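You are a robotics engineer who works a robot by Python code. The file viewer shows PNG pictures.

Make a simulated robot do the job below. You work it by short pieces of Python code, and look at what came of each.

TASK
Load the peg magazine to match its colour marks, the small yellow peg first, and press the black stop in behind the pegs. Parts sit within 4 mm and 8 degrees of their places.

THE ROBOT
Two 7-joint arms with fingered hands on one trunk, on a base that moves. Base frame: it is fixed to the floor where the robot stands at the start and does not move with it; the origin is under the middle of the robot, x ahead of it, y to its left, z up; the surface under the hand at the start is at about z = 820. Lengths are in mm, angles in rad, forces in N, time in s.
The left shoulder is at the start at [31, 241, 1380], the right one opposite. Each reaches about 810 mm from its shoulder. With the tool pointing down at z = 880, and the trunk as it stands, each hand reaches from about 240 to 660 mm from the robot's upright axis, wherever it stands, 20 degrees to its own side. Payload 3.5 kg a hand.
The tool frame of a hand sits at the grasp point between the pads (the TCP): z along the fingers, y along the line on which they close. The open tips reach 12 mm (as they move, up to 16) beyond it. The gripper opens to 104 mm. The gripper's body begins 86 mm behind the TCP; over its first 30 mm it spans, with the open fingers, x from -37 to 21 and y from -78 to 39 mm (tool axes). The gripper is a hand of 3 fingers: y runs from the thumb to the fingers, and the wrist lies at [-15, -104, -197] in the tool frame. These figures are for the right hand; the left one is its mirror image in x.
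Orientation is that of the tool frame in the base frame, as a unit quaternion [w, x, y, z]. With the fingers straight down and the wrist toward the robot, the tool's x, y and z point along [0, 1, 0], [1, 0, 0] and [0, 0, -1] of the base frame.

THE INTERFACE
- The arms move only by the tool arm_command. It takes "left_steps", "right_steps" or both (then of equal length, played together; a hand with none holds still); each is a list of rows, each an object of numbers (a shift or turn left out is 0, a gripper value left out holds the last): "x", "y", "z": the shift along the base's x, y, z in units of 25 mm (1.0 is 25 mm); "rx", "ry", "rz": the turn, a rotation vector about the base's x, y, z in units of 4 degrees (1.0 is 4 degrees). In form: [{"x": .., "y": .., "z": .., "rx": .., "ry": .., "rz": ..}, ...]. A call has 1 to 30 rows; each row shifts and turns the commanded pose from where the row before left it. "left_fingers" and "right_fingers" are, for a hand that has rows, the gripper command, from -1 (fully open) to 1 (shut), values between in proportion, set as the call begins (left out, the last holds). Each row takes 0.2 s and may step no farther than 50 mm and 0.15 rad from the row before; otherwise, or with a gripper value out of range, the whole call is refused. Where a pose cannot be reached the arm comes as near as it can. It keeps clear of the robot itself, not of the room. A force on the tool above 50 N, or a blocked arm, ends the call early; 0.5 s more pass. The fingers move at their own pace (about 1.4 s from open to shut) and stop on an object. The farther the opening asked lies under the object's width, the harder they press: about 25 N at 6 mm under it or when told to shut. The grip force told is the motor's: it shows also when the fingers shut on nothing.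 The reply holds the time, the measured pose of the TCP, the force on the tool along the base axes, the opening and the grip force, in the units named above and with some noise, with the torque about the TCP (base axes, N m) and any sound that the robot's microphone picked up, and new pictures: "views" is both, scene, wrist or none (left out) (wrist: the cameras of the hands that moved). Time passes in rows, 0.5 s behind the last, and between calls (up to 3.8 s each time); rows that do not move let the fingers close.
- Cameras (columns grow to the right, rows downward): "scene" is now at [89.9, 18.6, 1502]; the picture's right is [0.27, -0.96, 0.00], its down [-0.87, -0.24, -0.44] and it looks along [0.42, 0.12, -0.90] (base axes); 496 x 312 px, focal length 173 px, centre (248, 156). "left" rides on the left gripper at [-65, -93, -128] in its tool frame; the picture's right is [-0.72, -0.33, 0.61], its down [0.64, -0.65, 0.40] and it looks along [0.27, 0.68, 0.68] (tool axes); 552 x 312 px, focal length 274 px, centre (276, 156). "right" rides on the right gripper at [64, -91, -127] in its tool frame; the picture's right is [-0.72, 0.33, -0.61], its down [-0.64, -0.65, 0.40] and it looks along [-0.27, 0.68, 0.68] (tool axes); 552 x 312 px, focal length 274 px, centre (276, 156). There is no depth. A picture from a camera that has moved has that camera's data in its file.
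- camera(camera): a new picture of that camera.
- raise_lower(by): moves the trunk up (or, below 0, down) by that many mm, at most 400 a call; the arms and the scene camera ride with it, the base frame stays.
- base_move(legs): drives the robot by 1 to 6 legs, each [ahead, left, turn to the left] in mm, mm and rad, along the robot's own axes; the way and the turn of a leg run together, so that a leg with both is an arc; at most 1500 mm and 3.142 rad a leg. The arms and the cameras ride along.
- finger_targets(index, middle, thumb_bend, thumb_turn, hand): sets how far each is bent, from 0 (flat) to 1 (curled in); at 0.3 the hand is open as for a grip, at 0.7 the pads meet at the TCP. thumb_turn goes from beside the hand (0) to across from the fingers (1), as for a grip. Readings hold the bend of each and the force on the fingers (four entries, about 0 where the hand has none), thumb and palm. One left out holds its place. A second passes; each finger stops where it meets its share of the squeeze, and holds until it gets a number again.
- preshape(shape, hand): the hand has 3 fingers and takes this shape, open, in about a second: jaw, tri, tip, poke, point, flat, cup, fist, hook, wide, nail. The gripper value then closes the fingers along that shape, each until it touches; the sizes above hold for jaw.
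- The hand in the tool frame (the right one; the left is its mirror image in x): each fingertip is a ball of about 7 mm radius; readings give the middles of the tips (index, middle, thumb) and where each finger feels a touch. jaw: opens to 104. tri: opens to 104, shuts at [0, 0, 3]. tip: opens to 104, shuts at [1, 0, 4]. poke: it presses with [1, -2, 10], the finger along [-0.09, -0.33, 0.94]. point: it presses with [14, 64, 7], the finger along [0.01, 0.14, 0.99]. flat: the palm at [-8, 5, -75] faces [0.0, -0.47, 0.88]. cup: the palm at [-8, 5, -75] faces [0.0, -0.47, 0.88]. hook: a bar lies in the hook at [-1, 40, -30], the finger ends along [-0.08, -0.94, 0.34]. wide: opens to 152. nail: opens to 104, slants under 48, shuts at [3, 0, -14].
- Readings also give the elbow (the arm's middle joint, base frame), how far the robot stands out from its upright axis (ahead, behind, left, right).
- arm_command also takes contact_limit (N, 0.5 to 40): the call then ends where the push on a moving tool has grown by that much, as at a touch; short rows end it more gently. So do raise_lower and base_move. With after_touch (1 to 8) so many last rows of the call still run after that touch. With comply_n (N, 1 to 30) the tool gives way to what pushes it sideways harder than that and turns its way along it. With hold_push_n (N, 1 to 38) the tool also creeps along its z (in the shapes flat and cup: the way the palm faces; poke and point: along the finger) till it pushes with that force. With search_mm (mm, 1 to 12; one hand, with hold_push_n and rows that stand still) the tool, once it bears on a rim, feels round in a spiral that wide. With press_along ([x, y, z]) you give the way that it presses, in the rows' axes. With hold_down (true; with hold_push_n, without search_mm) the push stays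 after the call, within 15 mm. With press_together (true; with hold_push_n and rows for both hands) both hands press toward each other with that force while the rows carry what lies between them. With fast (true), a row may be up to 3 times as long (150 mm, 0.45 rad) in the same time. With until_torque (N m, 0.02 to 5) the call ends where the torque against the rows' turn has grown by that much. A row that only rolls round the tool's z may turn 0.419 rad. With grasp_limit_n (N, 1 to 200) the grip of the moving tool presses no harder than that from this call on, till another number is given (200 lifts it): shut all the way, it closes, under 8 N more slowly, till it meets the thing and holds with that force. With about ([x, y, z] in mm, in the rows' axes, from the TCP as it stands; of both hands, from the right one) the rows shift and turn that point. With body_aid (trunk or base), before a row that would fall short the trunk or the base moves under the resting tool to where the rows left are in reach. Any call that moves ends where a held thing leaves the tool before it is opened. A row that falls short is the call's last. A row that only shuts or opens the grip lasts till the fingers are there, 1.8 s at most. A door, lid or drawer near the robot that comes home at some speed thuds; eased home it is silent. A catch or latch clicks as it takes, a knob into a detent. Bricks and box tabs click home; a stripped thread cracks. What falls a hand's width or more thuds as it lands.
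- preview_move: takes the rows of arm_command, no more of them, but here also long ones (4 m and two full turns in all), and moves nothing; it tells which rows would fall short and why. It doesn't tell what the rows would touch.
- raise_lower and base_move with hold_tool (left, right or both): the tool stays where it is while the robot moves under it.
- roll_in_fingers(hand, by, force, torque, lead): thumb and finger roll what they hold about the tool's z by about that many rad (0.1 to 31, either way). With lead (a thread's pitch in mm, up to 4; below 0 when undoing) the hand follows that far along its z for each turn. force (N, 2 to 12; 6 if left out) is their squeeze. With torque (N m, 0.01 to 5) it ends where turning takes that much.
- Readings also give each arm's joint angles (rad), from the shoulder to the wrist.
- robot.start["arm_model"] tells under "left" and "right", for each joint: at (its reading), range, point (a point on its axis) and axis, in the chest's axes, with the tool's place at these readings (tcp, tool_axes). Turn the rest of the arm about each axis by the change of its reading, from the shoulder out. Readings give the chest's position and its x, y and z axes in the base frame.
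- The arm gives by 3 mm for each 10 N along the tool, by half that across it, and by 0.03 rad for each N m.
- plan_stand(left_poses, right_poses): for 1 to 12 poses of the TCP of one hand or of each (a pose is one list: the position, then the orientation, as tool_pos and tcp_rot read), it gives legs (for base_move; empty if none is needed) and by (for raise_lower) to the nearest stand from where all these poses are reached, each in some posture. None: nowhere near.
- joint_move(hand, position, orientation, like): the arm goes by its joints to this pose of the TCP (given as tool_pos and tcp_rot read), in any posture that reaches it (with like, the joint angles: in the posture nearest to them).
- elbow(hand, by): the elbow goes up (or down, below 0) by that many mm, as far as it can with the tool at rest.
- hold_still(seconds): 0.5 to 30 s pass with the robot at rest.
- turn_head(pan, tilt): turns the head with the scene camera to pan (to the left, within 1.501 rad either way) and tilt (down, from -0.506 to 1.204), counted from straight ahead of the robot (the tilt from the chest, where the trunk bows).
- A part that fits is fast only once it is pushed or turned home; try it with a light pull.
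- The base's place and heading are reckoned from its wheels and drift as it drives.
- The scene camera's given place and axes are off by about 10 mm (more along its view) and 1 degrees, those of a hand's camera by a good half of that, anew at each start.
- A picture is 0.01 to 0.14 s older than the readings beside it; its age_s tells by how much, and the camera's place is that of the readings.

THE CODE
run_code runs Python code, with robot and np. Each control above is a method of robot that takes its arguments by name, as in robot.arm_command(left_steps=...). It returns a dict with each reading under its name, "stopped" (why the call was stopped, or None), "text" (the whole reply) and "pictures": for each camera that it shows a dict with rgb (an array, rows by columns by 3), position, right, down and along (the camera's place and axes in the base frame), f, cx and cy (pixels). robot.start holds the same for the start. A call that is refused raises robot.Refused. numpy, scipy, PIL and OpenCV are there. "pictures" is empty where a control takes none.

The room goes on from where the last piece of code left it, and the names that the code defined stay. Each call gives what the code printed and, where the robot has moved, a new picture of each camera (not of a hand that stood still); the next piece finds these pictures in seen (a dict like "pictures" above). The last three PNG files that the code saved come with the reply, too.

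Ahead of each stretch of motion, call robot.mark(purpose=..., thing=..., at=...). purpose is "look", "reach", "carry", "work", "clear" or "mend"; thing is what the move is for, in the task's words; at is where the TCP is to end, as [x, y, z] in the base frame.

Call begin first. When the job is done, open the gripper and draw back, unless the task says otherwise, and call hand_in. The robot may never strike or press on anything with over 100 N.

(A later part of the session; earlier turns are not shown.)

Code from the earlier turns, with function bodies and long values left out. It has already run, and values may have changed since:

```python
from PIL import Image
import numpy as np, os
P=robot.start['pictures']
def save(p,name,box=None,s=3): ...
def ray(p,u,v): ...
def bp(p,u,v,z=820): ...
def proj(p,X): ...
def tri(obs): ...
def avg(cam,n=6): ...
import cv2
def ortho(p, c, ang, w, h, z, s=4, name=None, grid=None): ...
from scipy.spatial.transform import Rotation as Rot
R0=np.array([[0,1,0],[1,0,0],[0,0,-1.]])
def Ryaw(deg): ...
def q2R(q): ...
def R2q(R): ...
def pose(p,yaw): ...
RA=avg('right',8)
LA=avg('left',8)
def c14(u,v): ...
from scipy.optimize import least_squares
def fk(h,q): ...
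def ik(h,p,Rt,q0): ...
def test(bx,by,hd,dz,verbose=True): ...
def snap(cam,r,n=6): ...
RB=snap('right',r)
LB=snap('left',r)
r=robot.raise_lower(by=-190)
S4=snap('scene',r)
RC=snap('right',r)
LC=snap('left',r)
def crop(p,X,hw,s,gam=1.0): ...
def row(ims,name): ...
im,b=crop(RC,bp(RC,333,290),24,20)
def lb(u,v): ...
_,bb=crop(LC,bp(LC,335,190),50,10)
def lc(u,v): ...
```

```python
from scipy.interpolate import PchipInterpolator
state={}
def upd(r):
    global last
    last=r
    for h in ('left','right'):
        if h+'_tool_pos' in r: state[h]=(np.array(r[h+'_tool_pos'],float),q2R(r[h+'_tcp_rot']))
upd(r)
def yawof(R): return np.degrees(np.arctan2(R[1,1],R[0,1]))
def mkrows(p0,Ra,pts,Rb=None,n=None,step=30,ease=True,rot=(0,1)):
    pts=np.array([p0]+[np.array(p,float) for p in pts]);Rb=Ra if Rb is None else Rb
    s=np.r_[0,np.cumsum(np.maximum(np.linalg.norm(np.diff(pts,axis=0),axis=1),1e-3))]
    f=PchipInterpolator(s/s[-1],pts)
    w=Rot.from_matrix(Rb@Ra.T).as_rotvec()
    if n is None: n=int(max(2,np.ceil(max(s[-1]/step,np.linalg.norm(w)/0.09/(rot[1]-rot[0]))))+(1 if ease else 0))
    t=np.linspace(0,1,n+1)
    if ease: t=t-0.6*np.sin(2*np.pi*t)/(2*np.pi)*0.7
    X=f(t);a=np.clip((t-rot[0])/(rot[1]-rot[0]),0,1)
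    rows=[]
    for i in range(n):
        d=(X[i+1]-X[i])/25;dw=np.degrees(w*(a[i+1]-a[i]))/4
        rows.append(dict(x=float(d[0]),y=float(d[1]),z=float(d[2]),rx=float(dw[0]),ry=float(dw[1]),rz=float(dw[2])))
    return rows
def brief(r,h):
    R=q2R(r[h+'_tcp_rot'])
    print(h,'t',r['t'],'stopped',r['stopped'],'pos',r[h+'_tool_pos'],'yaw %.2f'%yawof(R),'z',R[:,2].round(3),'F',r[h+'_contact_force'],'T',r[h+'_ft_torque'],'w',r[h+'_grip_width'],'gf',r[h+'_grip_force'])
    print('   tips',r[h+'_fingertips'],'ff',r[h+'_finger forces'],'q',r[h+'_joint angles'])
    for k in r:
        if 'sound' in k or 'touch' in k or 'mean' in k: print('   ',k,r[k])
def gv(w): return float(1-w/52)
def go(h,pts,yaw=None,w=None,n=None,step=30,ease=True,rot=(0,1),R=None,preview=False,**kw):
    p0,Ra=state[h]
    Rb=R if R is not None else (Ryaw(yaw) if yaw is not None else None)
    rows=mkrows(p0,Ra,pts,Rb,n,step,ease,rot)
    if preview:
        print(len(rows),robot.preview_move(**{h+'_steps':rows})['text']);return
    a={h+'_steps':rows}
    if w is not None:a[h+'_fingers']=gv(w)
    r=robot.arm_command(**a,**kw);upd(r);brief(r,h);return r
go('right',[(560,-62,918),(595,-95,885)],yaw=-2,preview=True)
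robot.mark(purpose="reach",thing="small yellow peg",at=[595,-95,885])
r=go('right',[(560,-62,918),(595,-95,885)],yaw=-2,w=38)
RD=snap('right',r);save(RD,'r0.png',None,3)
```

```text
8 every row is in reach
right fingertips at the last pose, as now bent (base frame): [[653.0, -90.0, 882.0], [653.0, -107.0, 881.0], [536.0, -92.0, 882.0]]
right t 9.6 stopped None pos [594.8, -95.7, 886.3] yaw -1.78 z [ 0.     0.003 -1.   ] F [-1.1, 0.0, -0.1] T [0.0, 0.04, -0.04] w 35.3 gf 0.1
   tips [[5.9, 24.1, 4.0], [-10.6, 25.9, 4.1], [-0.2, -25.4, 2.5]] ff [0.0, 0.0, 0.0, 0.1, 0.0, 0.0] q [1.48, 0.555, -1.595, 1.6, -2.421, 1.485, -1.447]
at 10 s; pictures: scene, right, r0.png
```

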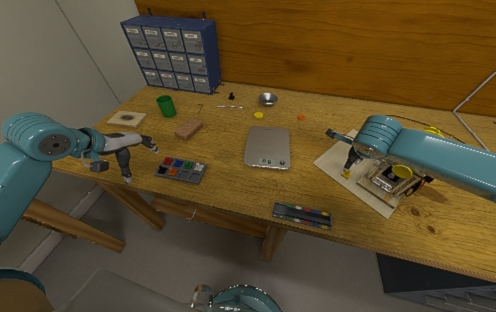

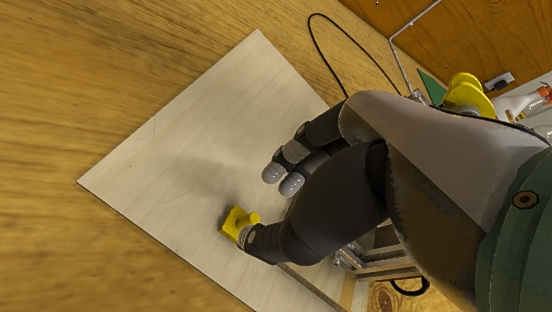

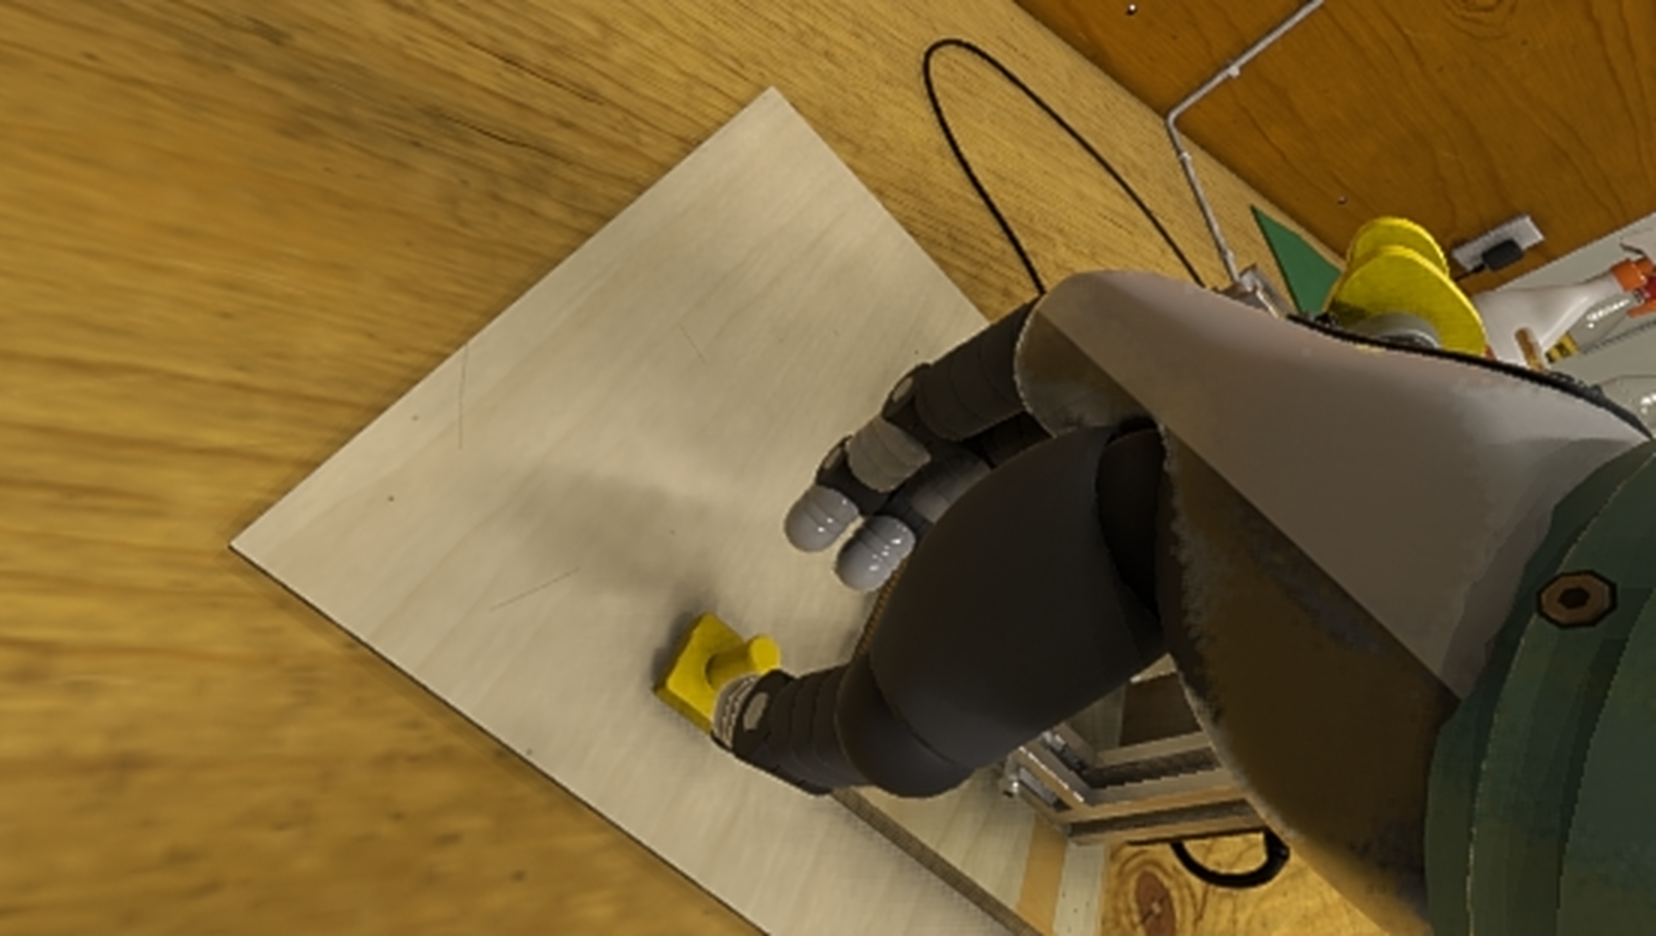

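```python
from PIL import ImageDraw
def overlay(p,box,s,pts=(),segs=(),circ=(),gam=1.0):
    im=(255*(np.asarray(p['rgb'])/255.)**gam).astype(np.uint8)
    im=Image.fromarray(im).crop(box).resize(((box[2]-box[0])*s,(box[3]-box[1])*s),Image.BICUBIC);d=ImageDraw.Draw(im)
    T=lambda X:(proj(p,X)-box[:2])*s
    for X in pts:
        u,v=T(X);d.line([u-4,v,u+4,v],fill=(255,0,255));d.line([u,v-4,u,v+4],fill=(255,0,255))
    for L in segs:
        d.line([tuple(x) for x in T(np.array(L))],fill=(0,255,255))
    for X,rad in circ:
        a=X-p['position'];a/=np.linalg.norm(a);e1=np.cross(a,[0,0,1]);e1/=np.linalg.norm(e1);e2=np.cross(a,e1)
        t=np.linspace(0,2*np.pi,40)[:,None];d.line([tuple(x) for x in T(X+rad*(np.cos(t)*e1+np.sin(t)*e2))],fill=(255,0,0))
    return im
def tipsW(p): return p['tcp']+p['tips']@p['R'].T
overlay(RD,(210,150,320,260),10,circ=[(X,7) for X in tipsW(RD)]).save('a.png')
row([overlay(RC,(265,120,325,180),10,circ=[(X,7) for X in tipsW(RC)]),overlay(RC,(195,255,255,315),10,circ=[(X,7) for X in tipsW(RC)])],'b.png')
row([overlay(LC,(225,120,285,180),10,circ=[(X,7) for X in tipsW(LC)]),overlay(LC,(295,255,355,315),10,circ=[(X,7) for X in tipsW(LC)])],'c.png')
for p in (RB,RC,RD): print(p['R'].T@(p['position']-p['tcp']),p['R'].T@p['along'])
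```

```text
[  64.04   -90.769 -127.607] [-0.266  0.686  0.677]
[  64.564  -92.113 -126.911] [-0.267  0.686  0.677]
[  63.331  -91.709 -124.817] [-0.269  0.684  0.678]
at 10 s; pictures: a.png, b.png, c.png
```

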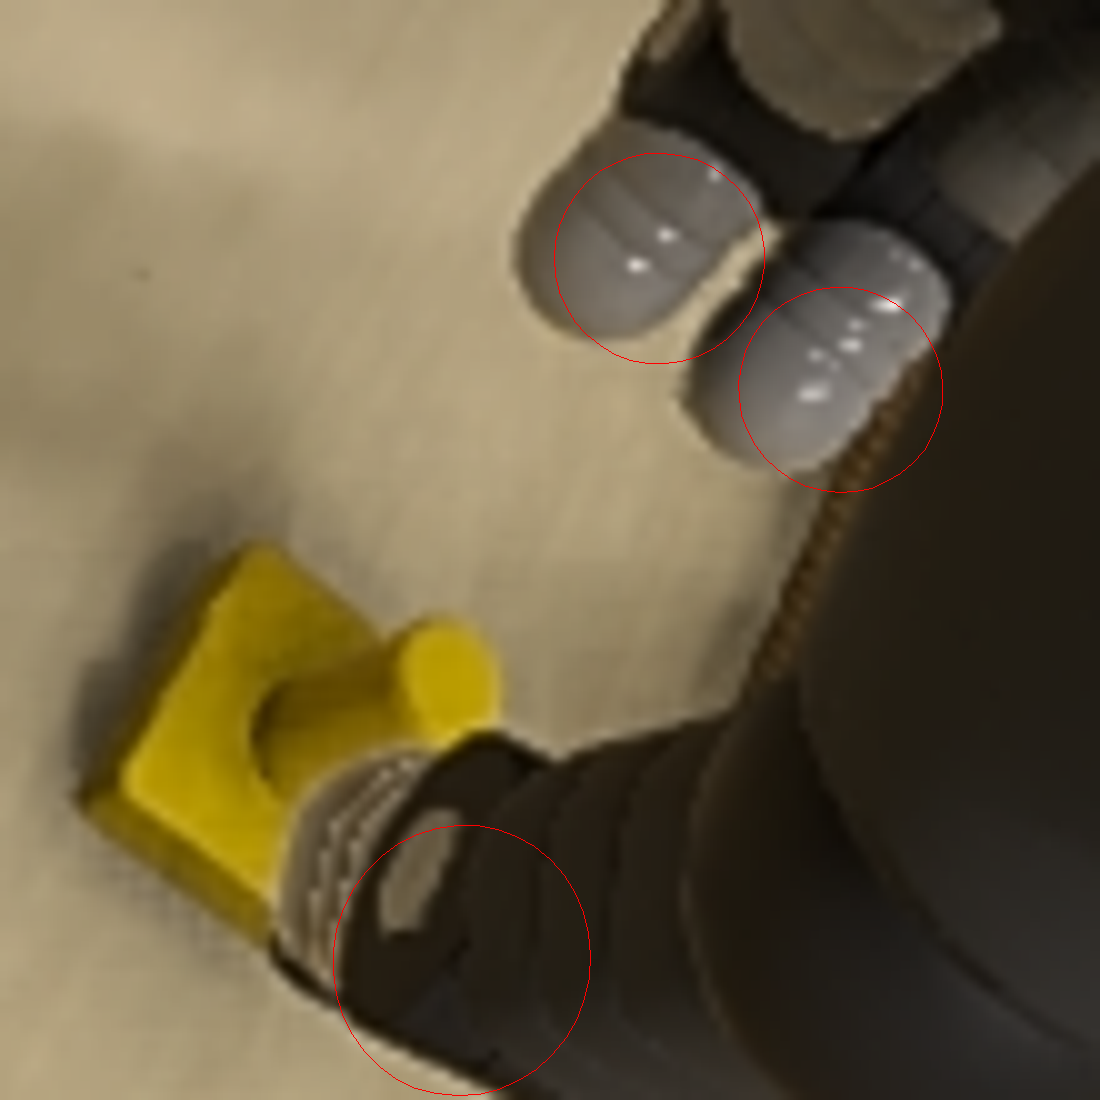

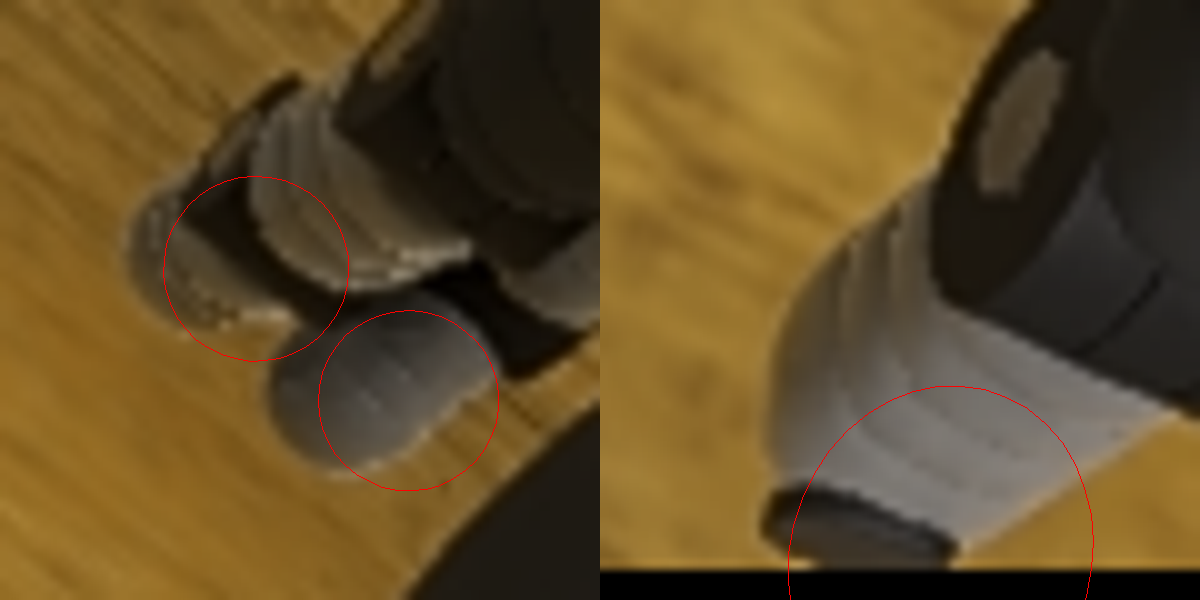

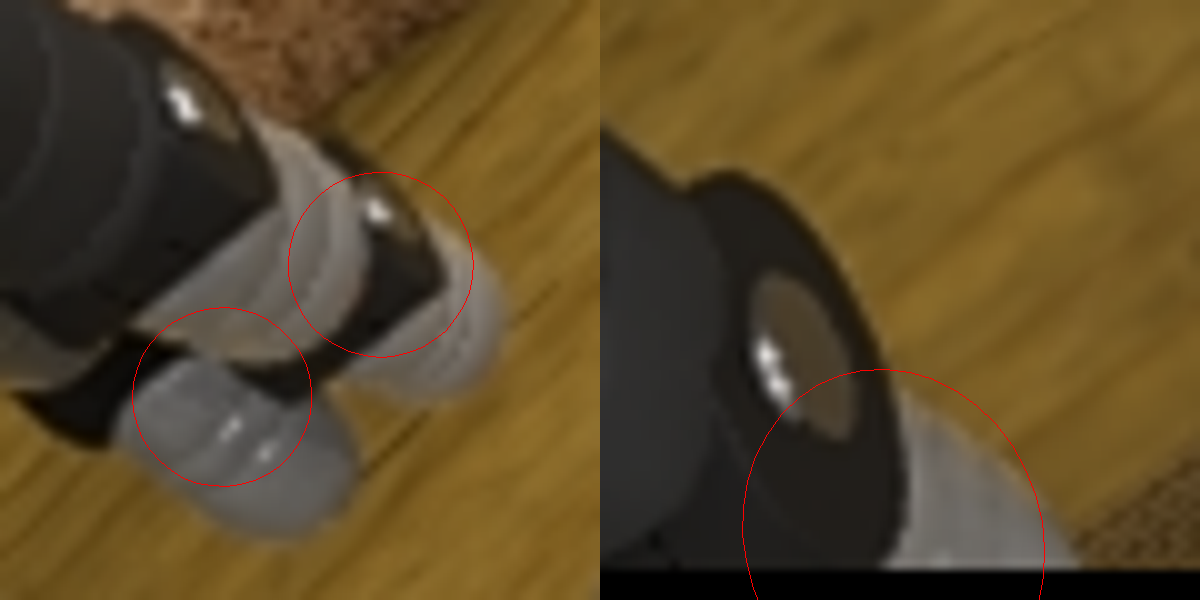

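```python
ps=[robot.camera(camera='right')['pictures']['right'] for i in range(5)]
for p in ps: print(p['position'],p['along'],p['right'])
def camR(p):
    M=np.array([p['right'],p['down'],p['along']]).T;U,_,Vt=np.linalg.svd(M);return U@Vt
def corr(p,d,base=None):
    q=dict(p);M=camR(p);pos=p['position']+M@d[3:6];M=M@Rot.from_rotvec(d[:3]).as_matrix()
    if base is not None:
        Rz=Rot.from_euler('z',base[2]).as_matrix();M=Rz@M;pos=Rz@pos+[base[0],base[1],0]
    q['position']=pos;q['right'],q['down'],q['along']=M.T;return q
def bpv(p,uv,z):
    d=p['along']+np.outer((uv[:,0]-p['cx'])/p['f'],p['right'])+np.outer((uv[:,1]-p['cy'])/p['f'],p['down'])
    return p['position']+d*((z-p['position'][2])/d[:,2])[:,None]
def handmask(h):
    m=np.ones((312,552),np.uint8)
    poly=np.array([(255,130),(335,85),(400,80),(552,120),(552,312),(195,312),(215,230),(255,190)])
    if h=='left': poly[:,0]=552-poly[:,0]
    cv2.fillPoly(m,[poly.astype(np.int32)],0);return m
def match(pa,pb,h,z=820,sr=10,hw=14,stepg=16,thr=0.72,excl=None):
    # warp b into a through the plane, then match patches
    U,Vv=np.meshgrid(np.arange(552)+.5,np.arange(312)+.5);uv=np.c_[U.ravel(),Vv.ravel()]
    X=bpv(pa,uv,z);ok=((X-pa['position'])@pa['along']>0)&((X-pb['position'])@pb['along']>30)&(np.linalg.norm(X-pa['position'],axis=1)<750)
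    nn=X[:,:2]@[0.831,0.556];ok&=(nn>232)&(nn<900)
    if excl is not None: ok&=~excl(X)
    m=(proj(pb,X)-.5).astype(np.float32).reshape(312,552,2)
    g=lambda p:cv2.cvtColor(np.asarray(p['rgb']).astype(np.uint8),cv2.COLOR_RGB2GRAY).astype(np.float32)
    A=g(pa);B=cv2.remap(g(pb),m[...,0],m[...,1],cv2.INTER_CUBIC)
    M=handmask(h)*cv2.remap(handmask(h),m[...,0],m[...,1],cv2.INTER_NEAREST)*ok.reshape(312,552)
    hp=lambda I:cv2.GaussianBlur(I,(0,0),0.8)-cv2.GaussianBlur(I,(0,0),5)
    A=hp(A);B=hp(B);out=[]
    for v in range(hw+sr,312-hw-sr,stepg):
        for u in range(hw+sr,552-hw-sr,stepg):
            if M[v-hw-sr//2:v+hw+sr//2,u-hw-sr//2:u+hw+sr//2].min()==0: continue
            c=cv2.matchTemplate(B[v-hw-sr:v+hw+sr+1,u-hw-sr:u+hw+sr+1],A[v-hw:v+hw+1,u-hw:u+hw+1],cv2.TM_CCOEFF_NORMED)
            j,i=np.unravel_index(c.argmax(),c.shape)
            if c[j,i]<thr or min(i,j)==0 or max(i,j)==2*sr: continue
            gx=np.array([c[j,i+1]-c[j,i-1],c[j+1,i]-c[j-1,i]])/2
            hxy=(c[j+1,i+1]+c[j-1,i-1]-c[j+1,i-1]-c[j-1,i+1])/4
            H=-np.array([[c[j,i+1]+c[j,i-1]-2*c[j,i],hxy],[hxy,c[j+1,i]+c[j-1,i]-2*c[j,i]]])
            ev,E=np.linalg.eigh(H)
            if ev[0]<0.01: continue
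            dd=np.linalg.solve(H,gx)
            if np.abs(dd).max()>1.2: continue
            ub=np.array([[u+.5+i-sr+dd[0],v+.5+j-sr+dd[1]]])
            Wm=E@np.diag(np.sqrt(ev/ev[1]))@E.T
            out.append(np.r_[u+.5,v+.5,proj(pb,bpv(pa,ub,z))[0],Wm.ravel()])
    return np.array(out).reshape(-1,8)
def inrect(X,c,ang,a,b):
    d=X[:,:2]-c;e1=np.array([np.cos(ang),np.sin(ang)]);e2=np.array([-e1[1],e1[0]]);return (abs(d@e1)<a)&(abs(d@e2)<b)
def excl(X):
    return inrect(X,np.array([520,185]),0.68,150,120)|inrect(X,np.array([760,-230]),0,170,105)|inrect(X,np.array([605,-98]),0,30,25)|inrect(X,np.array([185,325]),.59,60,105)|inrect(X,np.array([335,500]),.4,110,70)|inrect(X,np.array([375,-78]),.59,35,95)
for a,b in [(RB,RC),(RB,RD),(RC,RD),(RA,RD),(RA,RB)]:
    m=match(a,b,'right',excl=excl);print(len(m))
```

```text
[ 505.1  -29.9 1011.3] [ 0.675 -0.289 -0.679] [ 0.301 -0.732  0.611]
[ 505.1  -29.9 1011.3] [ 0.675 -0.289 -0.679] [ 0.301 -0.732  0.611]
[ 505.1  -29.9 1011.3] [ 0.675 -0.289 -0.679] [ 0.301 -0.732  0.611]
[ 505.1  -29.9 1011.3] [ 0.675 -0.289 -0.679] [ 0.301 -0.732  0.611]
[ 505.1  -29.9 1011.3] [ 0.675 -0.289 -0.679] [ 0.301 -0.732  0.611]
2
0
0
37
41
at 10 s; pictures: none, as the robot has not moved
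```

```python
def cropuv(p,u,v,hw,s,gam=1.0):
    im=(255*(np.asarray(p['rgb'])/255.)**gam).astype(np.uint8)
    b=(int(u)-hw,int(v)-hw,int(u)+hw,int(v)+hw)
    im=Image.fromarray(im).crop(b).resize((2*hw*s,2*hw*s),Image.BICUBIC);d=ImageDraw.Draw(im)
    x,y=(u-b[0])*s,(v-b[1])*s;d.line([x-6,y,x+6,y],fill=(255,0,255));d.line([x,y-6,x,y+6],fill=(255,0,255))
    return im
F={'A':[(RA,109.2,247.3),(RB,189.8,252.3),(RC,258.8,226),(RD,76.3,181.7)],
   'B':[(RA,220.3,124.2),(RD,257.4,28.8)],
   'top':[(RA,160+550/14,235+390/14),(RC,308+760/20,266+660/20),(RD,210+44.8,150+68.2)],
   'fL':[(RA,160+303/14,235+460/14),(RC,308+240/20,266+592/20),(RD,210+11.8,150+77.8)],
   'fT':[(RA,160+440/14,235+250/14),(RC,308+475/20,266+335/20),(RD,210+26.3,150+53.4)],
   'cab':[(RA,344.3,97.7),(RD,389.3,39.3)]}
row([cropuv(*o,10,12) for k in ('A','B') for o in F[k]],'a.png')
row([cropuv(*o,10,12) for k in ('fL','fT') for o in F[k]],'b.png')
row([cropuv(*o,10,12) for k in ('top','cab') for o in F[k]],'c.png')
```

```text
at 10 s; pictures: a.png, b.png, c.png
```

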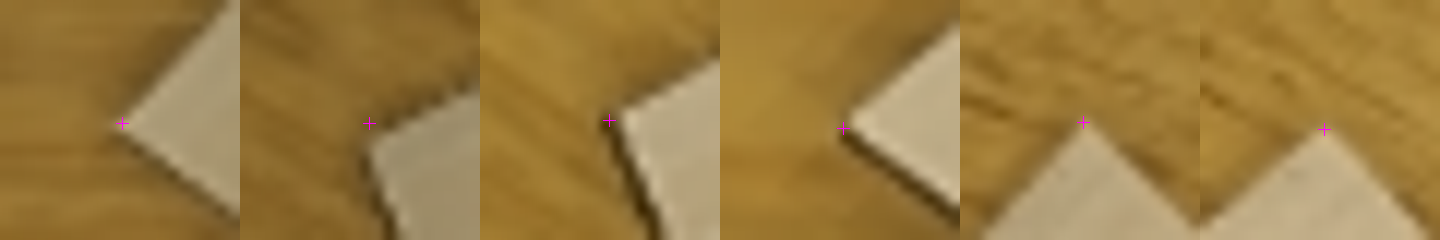

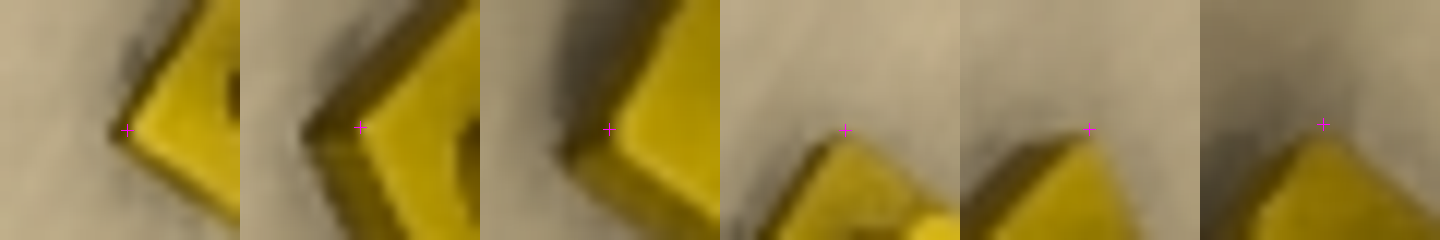

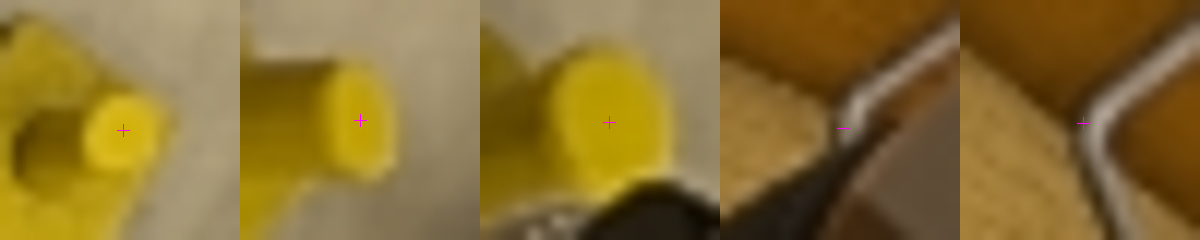

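```python
F['A']=[(RA,108.8,247.3),(RB,189.5,254.0),(RC,259.3,225.6),(RD,76.4,181.3)]
F['cab']=[(RA,344.9,96.2),(RD,390.4,39.3)]
for p,n in [(RA,'RA'),(RB,'RB'),(RC,'RC'),(RD,'RD'),(LA,'LA'),(LB,'LB'),(LC,'LC')]: p['name']=n
def bundle(views,F,Ms,moved=(),extra=None,zprior=(820,3),d0=None,verbose=True):
    names=[p['name'] for p in views];keys=list(F)
    X0=np.array([tri(F[k])[0] for k in keys]).reshape(-1,3)
    nv=len(views)
    def unpack(x):
        d=x[:6]*np.r_[[.006]*3,[3.5]*3];z=zprior[0]+x[6]*zprior[1];b=x[7:10]*[6,6,.01]
        e=x[10:10+6*nv].reshape(nv,6)*np.r_[[.0015]*3,[.4]*3]
        C={p['name']:corr(p,d+e[i],b if p['name'] in moved else None) for i,p in enumerate(views)}
        return d,z,b,C,X0+x[10+6*nv:].reshape(-1,3)
    def f(x):
        d,z,b,C,X=unpack(x);res=[x[:10+6*nv]]
        for k,Xk in zip(keys,X):
            for p,u,v in F[k]: res.append((proj(C[p['name']],Xk)-[u,v])/0.5)
        for a,bb,m in Ms:
            if len(m)==0: continue
            e=proj(C[a],bpv(C[bb],m[:,2:4],z))-m[:,:2]
            e=np.einsum('nij,nj->ni',m[:,4:].reshape(-1,2,2),e)/0.6
            res.append((e/np.sqrt(1+(e**2).sum(1,keepdims=True)/4)).ravel())
        if extra: res.append(extra(C,d))
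        return np.concatenate(res)
    s=least_squares(f,np.zeros(10+6*nv+3*len(keys)))
    d,z,b,C,X=unpack(s.x);cov=np.linalg.inv(s.jac.T@s.jac)
    if verbose:
        print('cost',s.cost,len(s.fun),'d',d[:3].round(4),d[3:],'sd',np.sqrt(np.diag(cov))[:6]*np.r_[[.006]*3,[3.5]*3],'z',z,'base',b)
        for k,Xk in zip(keys,X): print(k,Xk,[np.round(proj(C[p['name']],Xk)-[u,v],1) for p,u,v in F[k]])
    return d,z,C,dict(zip(keys,X))
MsR=[(a['name'],b['name'],match(a,b,'right',excl=excl,thr=.6,hw=12)) for a,b in [(RB,RC),(RB,RD),(RC,RD),(RA,RD),(RA,RB),(RA,RC)]]
print([len(m[2]) for m in MsR])
dR,z0,C,X=bundle([RA,RB,RC,RD],F,MsR,moved=('RA',))
print('tool shift',RD['R'].T@camR(RD)@dR[3:])
overlay(corr(RD,dR),(210,150,320,260),10,circ=[(Y-[0,0,2],7) for Y in tipsW(RD)]).save('a.png')
```

```text
[2, 0, 0, 39, 48, 25]
cost 23.62634936640051 296 d [-0.004  0.003  0.003] [  0.415   1.706 -11.11 ] sd [0.004 0.003 0.004 1.98  2.013 2.049] z 814.7351591681507 base [ 2.742 -2.649 -0.005]
A [565.549   4.934 814.963] [array([0.1, 0. ]), array([-0.1,  0.1]), array([-0. ,  0.1]), array([-0. , -0.1])]
B [866.858 -10.666 815.037] [array([0.4, 0.2]), array([-0.2, -0.1])]
top [ 601.991 -107.118  845.13 ] [array([-0.1,  0.2]), array([-0.2, -0. ]), array([ 0.2, -0.1])]
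fL [590.044 -93.713 824.261] [array([ 0.2, -0.1]), array([ 0. , -0.3]), array([-0. ,  0.3])]
fT [615.403 -95.057 824.278] [array([ 0.2, -0.1]), array([0.2, 0.2]), array([-0.3, -0.1])]
cab [1366.42  -296.069  818.245] [array([0.2, 0.2]), array([-0.2, -0.1])]
tool shift [ 1.605 -8.578 -7.097]
at 10 s; pictures: a.png
```

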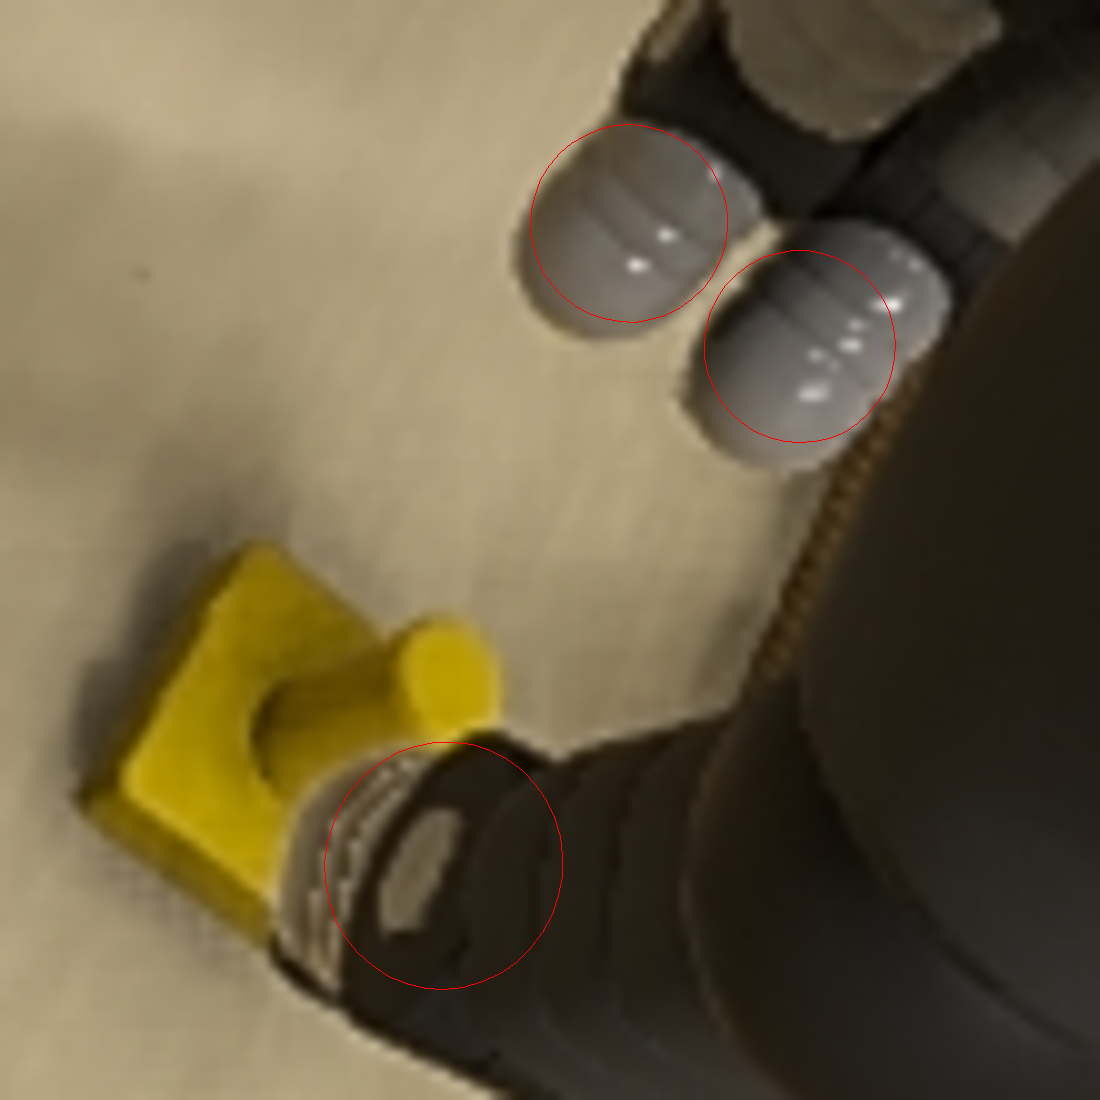

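```python
MNT={'right':np.array([64.0,-91.8,-127.2]),'left':np.array([-64.2,-92.3,-127.8])}
MR={'right':R0.T@camR(P['right']),'left':R0.T@camR(P['left'])}
for p in (LB,LC): print(p['R'].T@(p['position']-p['tcp']))
def tcpof(p,h):
    R=camR(p)@MR[h].T;return p['position']-R@MNT[h],R
def tipres(h,obs,sig=1.0):
    def ex(C,d):
        out=[]
        for p,i,u,v in obs:
            t,R=tcpof(p,h);out.append((proj(corr(p,d),t+R@p['tips'][i])-[u,v])/sig)
        return np.concatenate(out)
    return ex
obsR=[(RD,0,270.5,174.7),(RD,1,287.7,187.8),(RD,2,249.8,237),(RC,0,286.0,144.5),(RC,1,300.3,159.0)]
import inspect
TS=np.r_[[.006]*3,3.5,3.5,8]
def bundle(views,F,Ms,moved=(),extra=None,zprior=(820,3),verbose=True,sp=.3,sr=.001):
    keys=list(F)
    X0=np.array([tri(F[k])[0] for k in keys]).reshape(-1,3);nv=len(views)
    def unpack(x):
        d=x[:6]*TS;z=zprior[0]+x[6]*zprior[1];b=x[7:10]*[6,6,.01]
        e=x[10:10+6*nv].reshape(nv,6)*np.r_[[sr]*3,[sp]*3]
        C={p['name']:corr(p,d+e[i],b if p['name'] in moved else None) for i,p in enumerate(views)}
        return d,z,b,C,X0+x[10+6*nv:].reshape(-1,3)
    def f(x):
        d,z,b,C,X=unpack(x);res=[x[:10+6*nv]]
        for k,Xk in zip(keys,X):
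            for p,u,v in F[k]: res.append((proj(C[p['name']],Xk)-[u,v])/0.4)
        for a,bb,m in Ms:
            if len(m)==0: continue
            e=proj(C[a],bpv(C[bb],m[:,2:4],z))-m[:,:2]
            e=np.einsum('nij,nj->ni',m[:,4:].reshape(-1,2,2),e)/0.5
            res.append((e/np.sqrt(1+(e**2).sum(1,keepdims=True)/4)).ravel())
        if extra: res.append(extra(C,d))
        return np.concatenate(res)
    s=least_squares(f,np.zeros(10+6*nv+3*len(keys)))
    d,z,b,C,X=unpack(s.x);sd=np.sqrt(np.diag(np.linalg.inv(s.jac.T@s.jac)))
    if verbose:
        print('cost %.1f'%s.cost,len(s.fun),'d',d[:3].round(4),d[3:],'sd',sd[:6]*TS,'z %.1f'%z,'base',b)
        for i,(k,Xk) in enumerate(zip(keys,X)): print('  ',k,Xk,sd[10+6*nv+3*i:][:3].round(1))
        if extra: print('  extra',extra(C,d).round(1))
    return d,z,C,dict(zip(keys,X))
for ex,zp in [(None,(820,20)),(tipres('right',obsR,1.5),(820,20)),(tipres('right',obsR,1.5),(820,3))]:
    dR,z0,C,X=bundle([RA,RB,RC,RD],F,MsR,moved=('RA',),extra=ex,zprior=zp)
print(tcpof(RD,'right'))
```

```text
[ -65.023  -92.857 -130.72 ]
[ -64.176  -92.971 -128.494]
cost 23.2 296 d [-0.001  0.001  0.001] [ -0.776   2.409 -12.593] sd [0.004 0.003 0.004 2.762 2.105 3.651] z 814.0 base [ 2.664 -3.019 -0.005]
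   A [563.503   5.725 814.873] [2.  1.7 4.8]
   B [865.396  -8.87  814.45 ] [3.4 3.3 5.1]
   top [ 600.388 -106.229  844.939] [1.8 1.9 4.7]
   fL [588.363 -92.851 824.102] [1.8 1.8 4.8]
   fT [613.759 -94.123 824.066] [1.9 1.9 4.8]
   cab [1365.916 -292.842  817.689] [9.2 6.7 5.8]
cost 26.1 306 d [-0.002  0.001  0.001] [  2.678   0.259 -15.446] sd [0.003 0.002 0.003 0.624 0.641 1.973] z 818.8 base [ 2.864 -2.846 -0.005]
   A [564.063   5.296 819.735] [1.6 0.7 2.2]
   B [865.928  -9.519 819.212] [3.1 1.7 2.7]
   top [ 600.848 -106.652  849.902] [1.5 1.  2.2]
   fL [588.829 -93.279 829.064] [1.5 1.  2.3]
   fT [614.219 -94.569 829.02 ] [1.6 1.  2.3]
   cab [1366.214 -293.821  822.353] [8.7 4.9 3.8]
  extra [ 0.1  0.1 -0.2 -0.6  1.4  0.3 -0.6  0.7 -0.5 -0.7]
cost 26.2 306 d [-0.002  0.001  0.001] [  2.726   0.286 -15.771] sd [0.003 0.002 0.003 0.608 0.638 1.732] z 819.1 base [ 2.814 -2.902 -0.005]
   A [563.834   5.366 820.072] [1.4 0.7 2. ]
   B [865.631  -9.338 819.584] [3.  1.6 2.4]
   top [ 600.653 -106.546  850.199] [1.4 1.  2. ]
   fL [588.632 -93.175 829.371] [1.4 0.9 2.1]
   fT [614.019 -94.457 829.327] [1.5 1.  2.1]
   cab [1365.816 -293.375  822.788] [8.7 4.7 3.6]
  extra [ 0.1  0.1 -0.2 -0.6  1.4  0.2 -0.6  0.8 -0.6 -0.7]
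(array([594.927, -96.342, 883.944]), array([[ 0.034,  0.999,  0.002],
       [ 0.999, -0.034,  0.005],
       [ 0.005,  0.002, -1.   ]]))
at 10 s; pictures: none, as the robot has not moved
```

```python
D={'right':dR}
def look(h,name=None,n=4):
    p=avg(h,n);t,R=tcpof(p,h);state[h]=(t,R)
    p['tcp']=t;p['R']=R;p['tips']=np.array(last[h+'_fingertips']);p['name']=name
    print('  look',h,t.round(2),'yaw %.2f'%yawof(R),'z',R[:,2].round(4))
    return p
state['right']=tcpof(RD,'right')
robot.mark(purpose="reach",thing="small yellow peg",at=[600,-104,846])
r=go('right',[(599,-103,866),(599.8,-104.2,846.3)],yaw=-2.9,n=5)
RE=look('right','RE')
def pegsegs(c,yaw,zt,w=25.2,th=8,sh=20.5,sr=5):
    a=np.radians(yaw);e1=np.array([np.cos(a),np.sin(a),0]);e2=np.array([-e1[1],e1[0],0]);c=np.array([c[0],c[1],zt])
    sq=[c+w/2*(i*e1+j*e2) for i,j in [(1,1),(1,-1),(-1,-1),(-1,1),(1,1)]]
    t=np.linspace(0,2*np.pi,25)[:,None];ci=c+sr*(np.cos(t)*e1+np.sin(t)*e2)
    return [sq,[s-[0,0,th] for s in sq],ci,ci+[0,0,sh]]
overlay(corr(RE,dR),(215,150,325,260),10,segs=pegsegs((600.8,-106.6),-2.9,829.2),circ=[(Y,7) for Y in tipsW(RE)]).save('a.png')
```

```text
right t 10.9 stopped None pos [600.6, -103.3, 846.4] yaw -2.84 z [-0.001  0.001 -1.   ] F [-0.2, 0.2, -0.2] T [-0.01, 0.0, 0.03] w 37.6 gf 0.0
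   tips [[6.4, 26.1, 3.8], [-10.6, 25.9, 4.1], [0.0, -26.2, 3.2]] ff [0.0, 0.0, 0.1, 0.1, 0.1, 0.0] q [1.419, 0.548, -1.627, 1.541, -2.473, 1.419, -1.417]
  look right [ 601.17 -102.05  847.67] yaw -2.80 z [ 0.002  0.002 -1.   ]
at 11 s; pictures: scene, right, a.png
```

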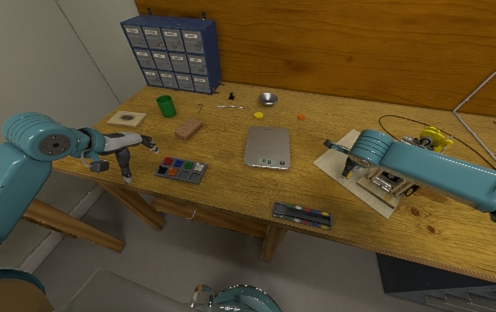

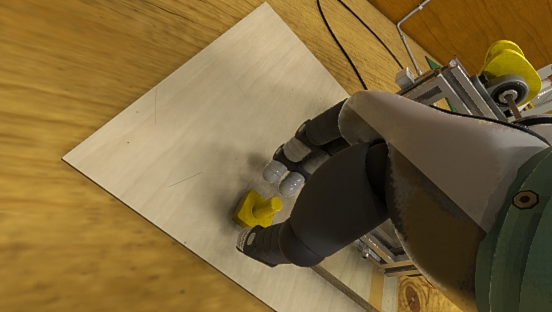

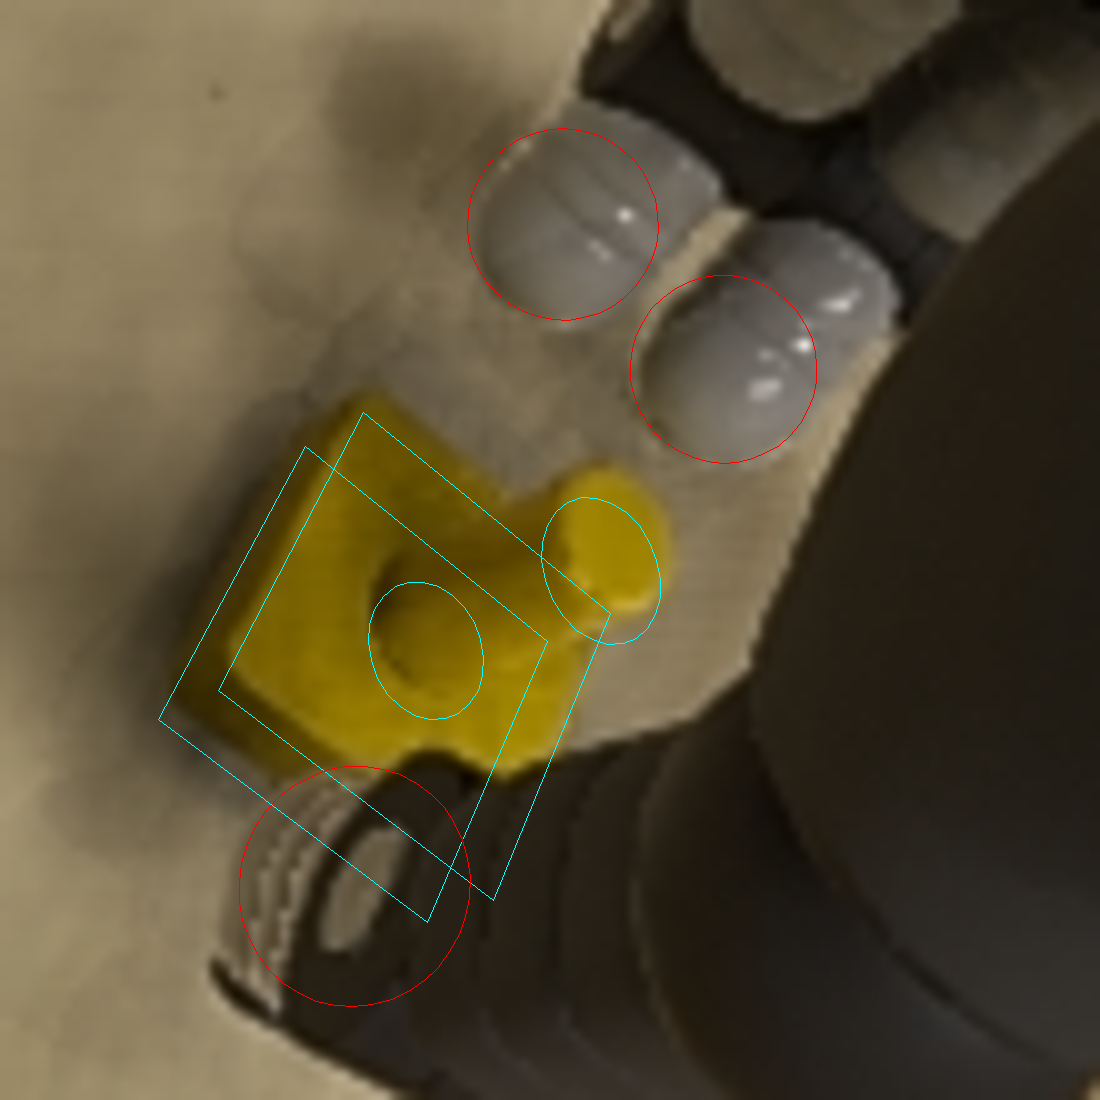

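```python
def toolcam(p,h):
    q=dict(p);q['position']=MNT[h].copy();q['right'],q['down'],q['along']=MR[h].T;return corr(q,D[h])
def at(p,h,t,R):
    q=dict(p);q['position']=t+R@MNT[h];q['right'],q['down'],q['along']=(R@MR[h]).T;return corr(q,D[h])
T=toolcam(RE,'right')
for zt in (16,17.5,19):
    print(zt,bp(T,215+61.6,150+53.8,zt-20.5),bp(T,215+22.3,150+65.8,zt),bp(T,215+37,150+38.5,zt))
```

```text
16 [-3.322  0.775 -4.5  ] [  9.735 -12.034  16.   ] [ 9.483 12.869 16.   ]
17.5 [-4.094  1.915 -3.   ] [  9.191 -11.167  17.5  ] [ 8.937 13.976 17.5  ]
19 [-4.865  3.056 -1.5  ] [  8.647 -10.3    19.   ] [ 8.39  15.083 19.   ]
at 11 s; pictures: none, as the robot has not moved
```

```python
r=robot.arm_command(right_steps=[dict(x=0.4/25,y=-1.1/25),{},{},{}],right_fingers=1,grasp_limit_n=12);upd(r);brief(r,'right')
print(r['text'])
RF=look('right','RF')
overlay(corr(RF,dR),(215,150,325,260),10).save('a.png')
```

```text
right t 12.2 stopped None pos [600.4, -103.7, 846.7] yaw -2.84 z [ 0.     0.003 -1.   ] F [-0.4, -0.3, -0.3] T [-0.02, -0.01, -0.02] w 7.1 gf 0.1
   tips [[6.0, 9.8, 5.0], [-10.4, 8.2, 4.2], [0.1, -14.2, 3.4]] ff [0.0, 0.0, 0.0, 0.1, 0.0, 0.1] q [1.419, 0.553, -1.627, 1.546, -2.473, 1.419, -1.417]
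    left_mean force [-0.23, 0.02, -0.16]
    right_mean force [0.22, -0.32, -0.18]
t: 12.2
left_tool_pos: [100.0, 318.3, 922.4]
left_tcp_rot: [-0.001, 0.499, 0.867, -0.001]
left_contact_force: [-0.3, 0.3, 0.4]
left_mean force: [-0.23, 0.02, -0.16]
left_ft_torque: [-0.01, 0.0, 0.02]
left_grip_width: 103.5
left_grip_force: 0.0
left_shape: jaw
left_bend: [0.3, 0.3, 0.3, 0.97]
left_finger forces: [0.0, 0.1, 0.0, 0.0, 0.0, 0.0]
left_fingertips: [[-6.2, 57.0, 3.1], [11.3, 59.3, 4.1], [0.0, -58.9, 1.8]]
left_joint angles: [-0.257, 0.806, 0.592, 2.334, 0.913, -1.442, 0.225]
left_elbow: [-234.2, 188.9, 999.5]
right_tool_pos: [600.4, -103.7, 846.7]
right_tcp_rot: [-0.001, 0.724, 0.689, 0.001]
right_contact_force: [-0.4, -0.3, -0.3]
right_mean force: [0.22, -0.32, -0.18]
right_ft_torque: [-0.02, -0.01, -0.02]
right_grip_width: 7.1
right_grip_force: 0.1
right_shape: jaw
right_bend: [0.67, 0.69, 0.65, 1.0]
right_finger forces: [0.0, 0.0, 0.0, 0.1, 0.0, 0.1]
right_fingertips: [[6.0, 9.8, 5.0], [-10.4, 8.2, 4.2], [0.1, -14.2, 3.4]]
right_joint angles: [1.419, 0.553, -1.627, 1.546, -2.473, 1.419, -1.417]
right_elbow: [463.0, -382.3, 1106.2]
right joints allow a turn about the tool's z of: [1.222, -1.222]
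trunk travel left (down, up): [-285.0, 469.0]
robot x, y, heading: [-12.6, -227.8, 0.527]
stands out: [632.0, 240.0, 541.0, 440.0]
chest position: [32.3, -200.6, 1191.7]
chest axes: [[0.8568, 0.4966, -0.1391], [-0.5014, 0.8652, 0.0], [0.1203, 0.0697, 0.9903]]
head pan, tilt: [0.3, 0.852]
  look right [ 600.84 -104.54  846.69] yaw -2.82 z [ 0.002  0.003 -1.   ]
at 12 s; pictures: scene, right, a.png
```

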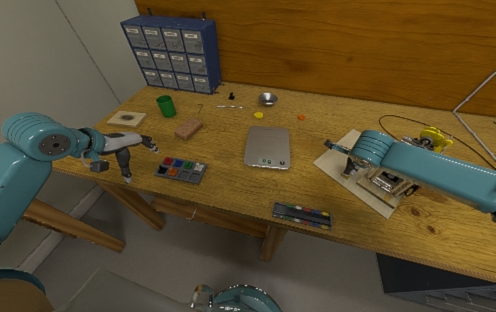

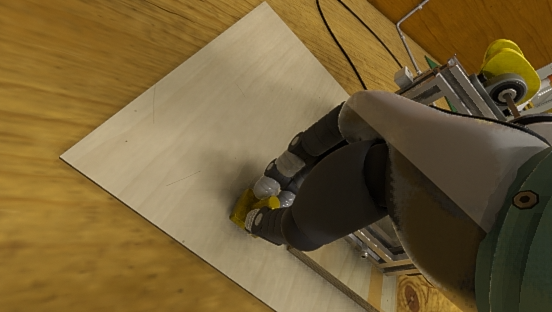

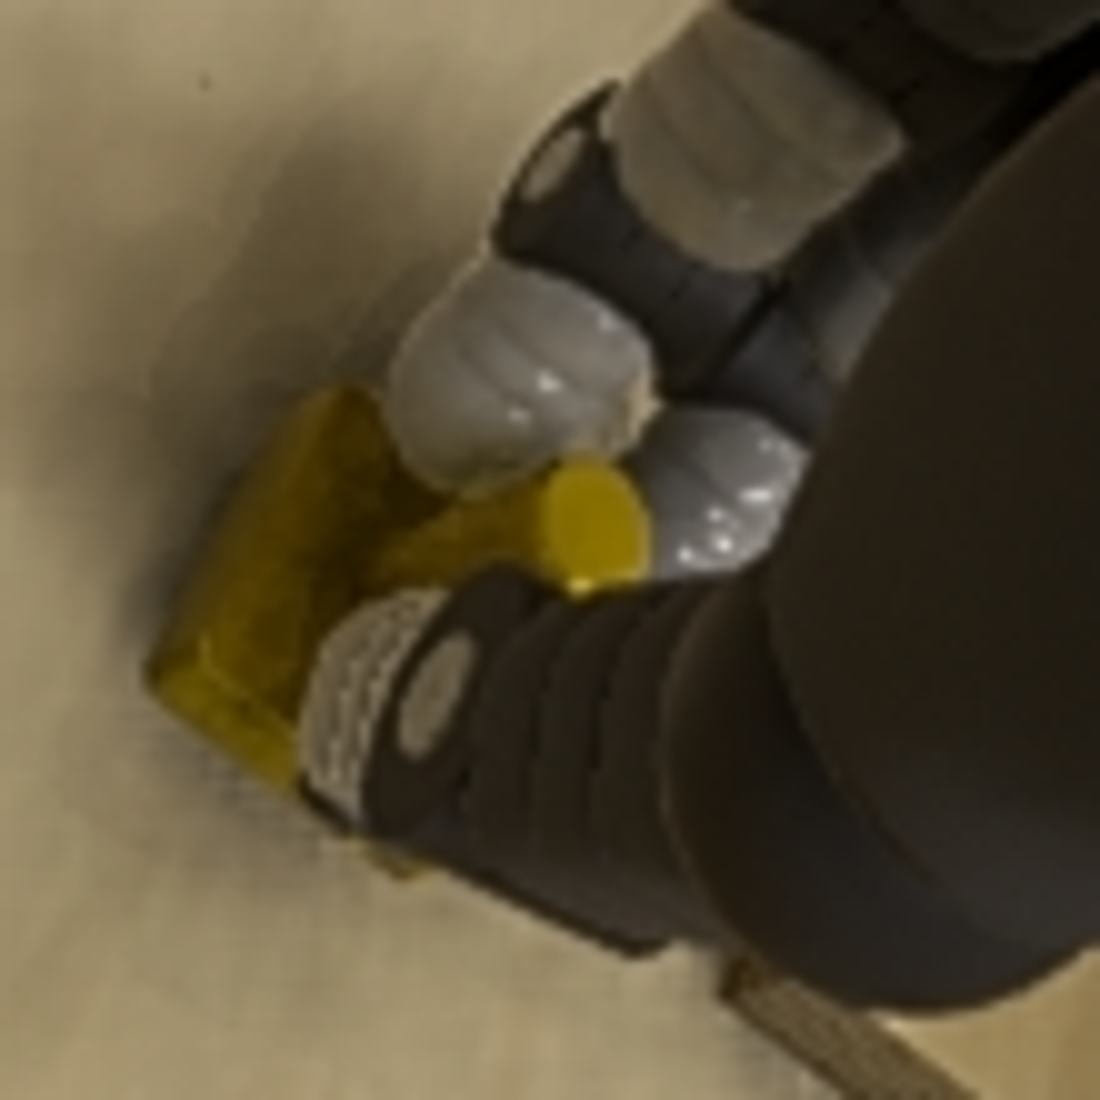

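```python
r=robot.hold_still(seconds=0.5);upd(r);brief(r,'right')
RF=look('right','RF')
overlay(corr(RF,dR),(215,150,325,260),10,gam=.7).save('a.png')
```

```text
right t 12.7 stopped None pos [600.4, -103.6, 846.7] yaw -2.84 z [ 0.     0.003 -1.   ] F [0.5, 0.6, -1.0] T [-0.02, 0.05, -0.01] w 1.5 gf 12.1
   tips [[6.1, 7.2, 4.4], [-10.8, 3.9, 4.2], [-0.3, -9.5, 3.5]] ff [5.0, 2.5, 0.0, 0.0, 6.6, 0.0] q [1.419, 0.553, -1.627, 1.546, -2.473, 1.419, -1.417]
    left_mean force [0.07, -0.14, 0.07]
    right_mean force [0.25, -0.1, 0.35]
    right_touch [[3.8, 3.9, 4.5], [-6.1, 2.5, 3.6], [-1.5, -5.2, 3.3]]
  look right [ 600.85 -104.52  846.69] yaw -2.81 z [ 0.002  0.003 -1.   ]
at 13 s; pictures: scene, right, a.png
```

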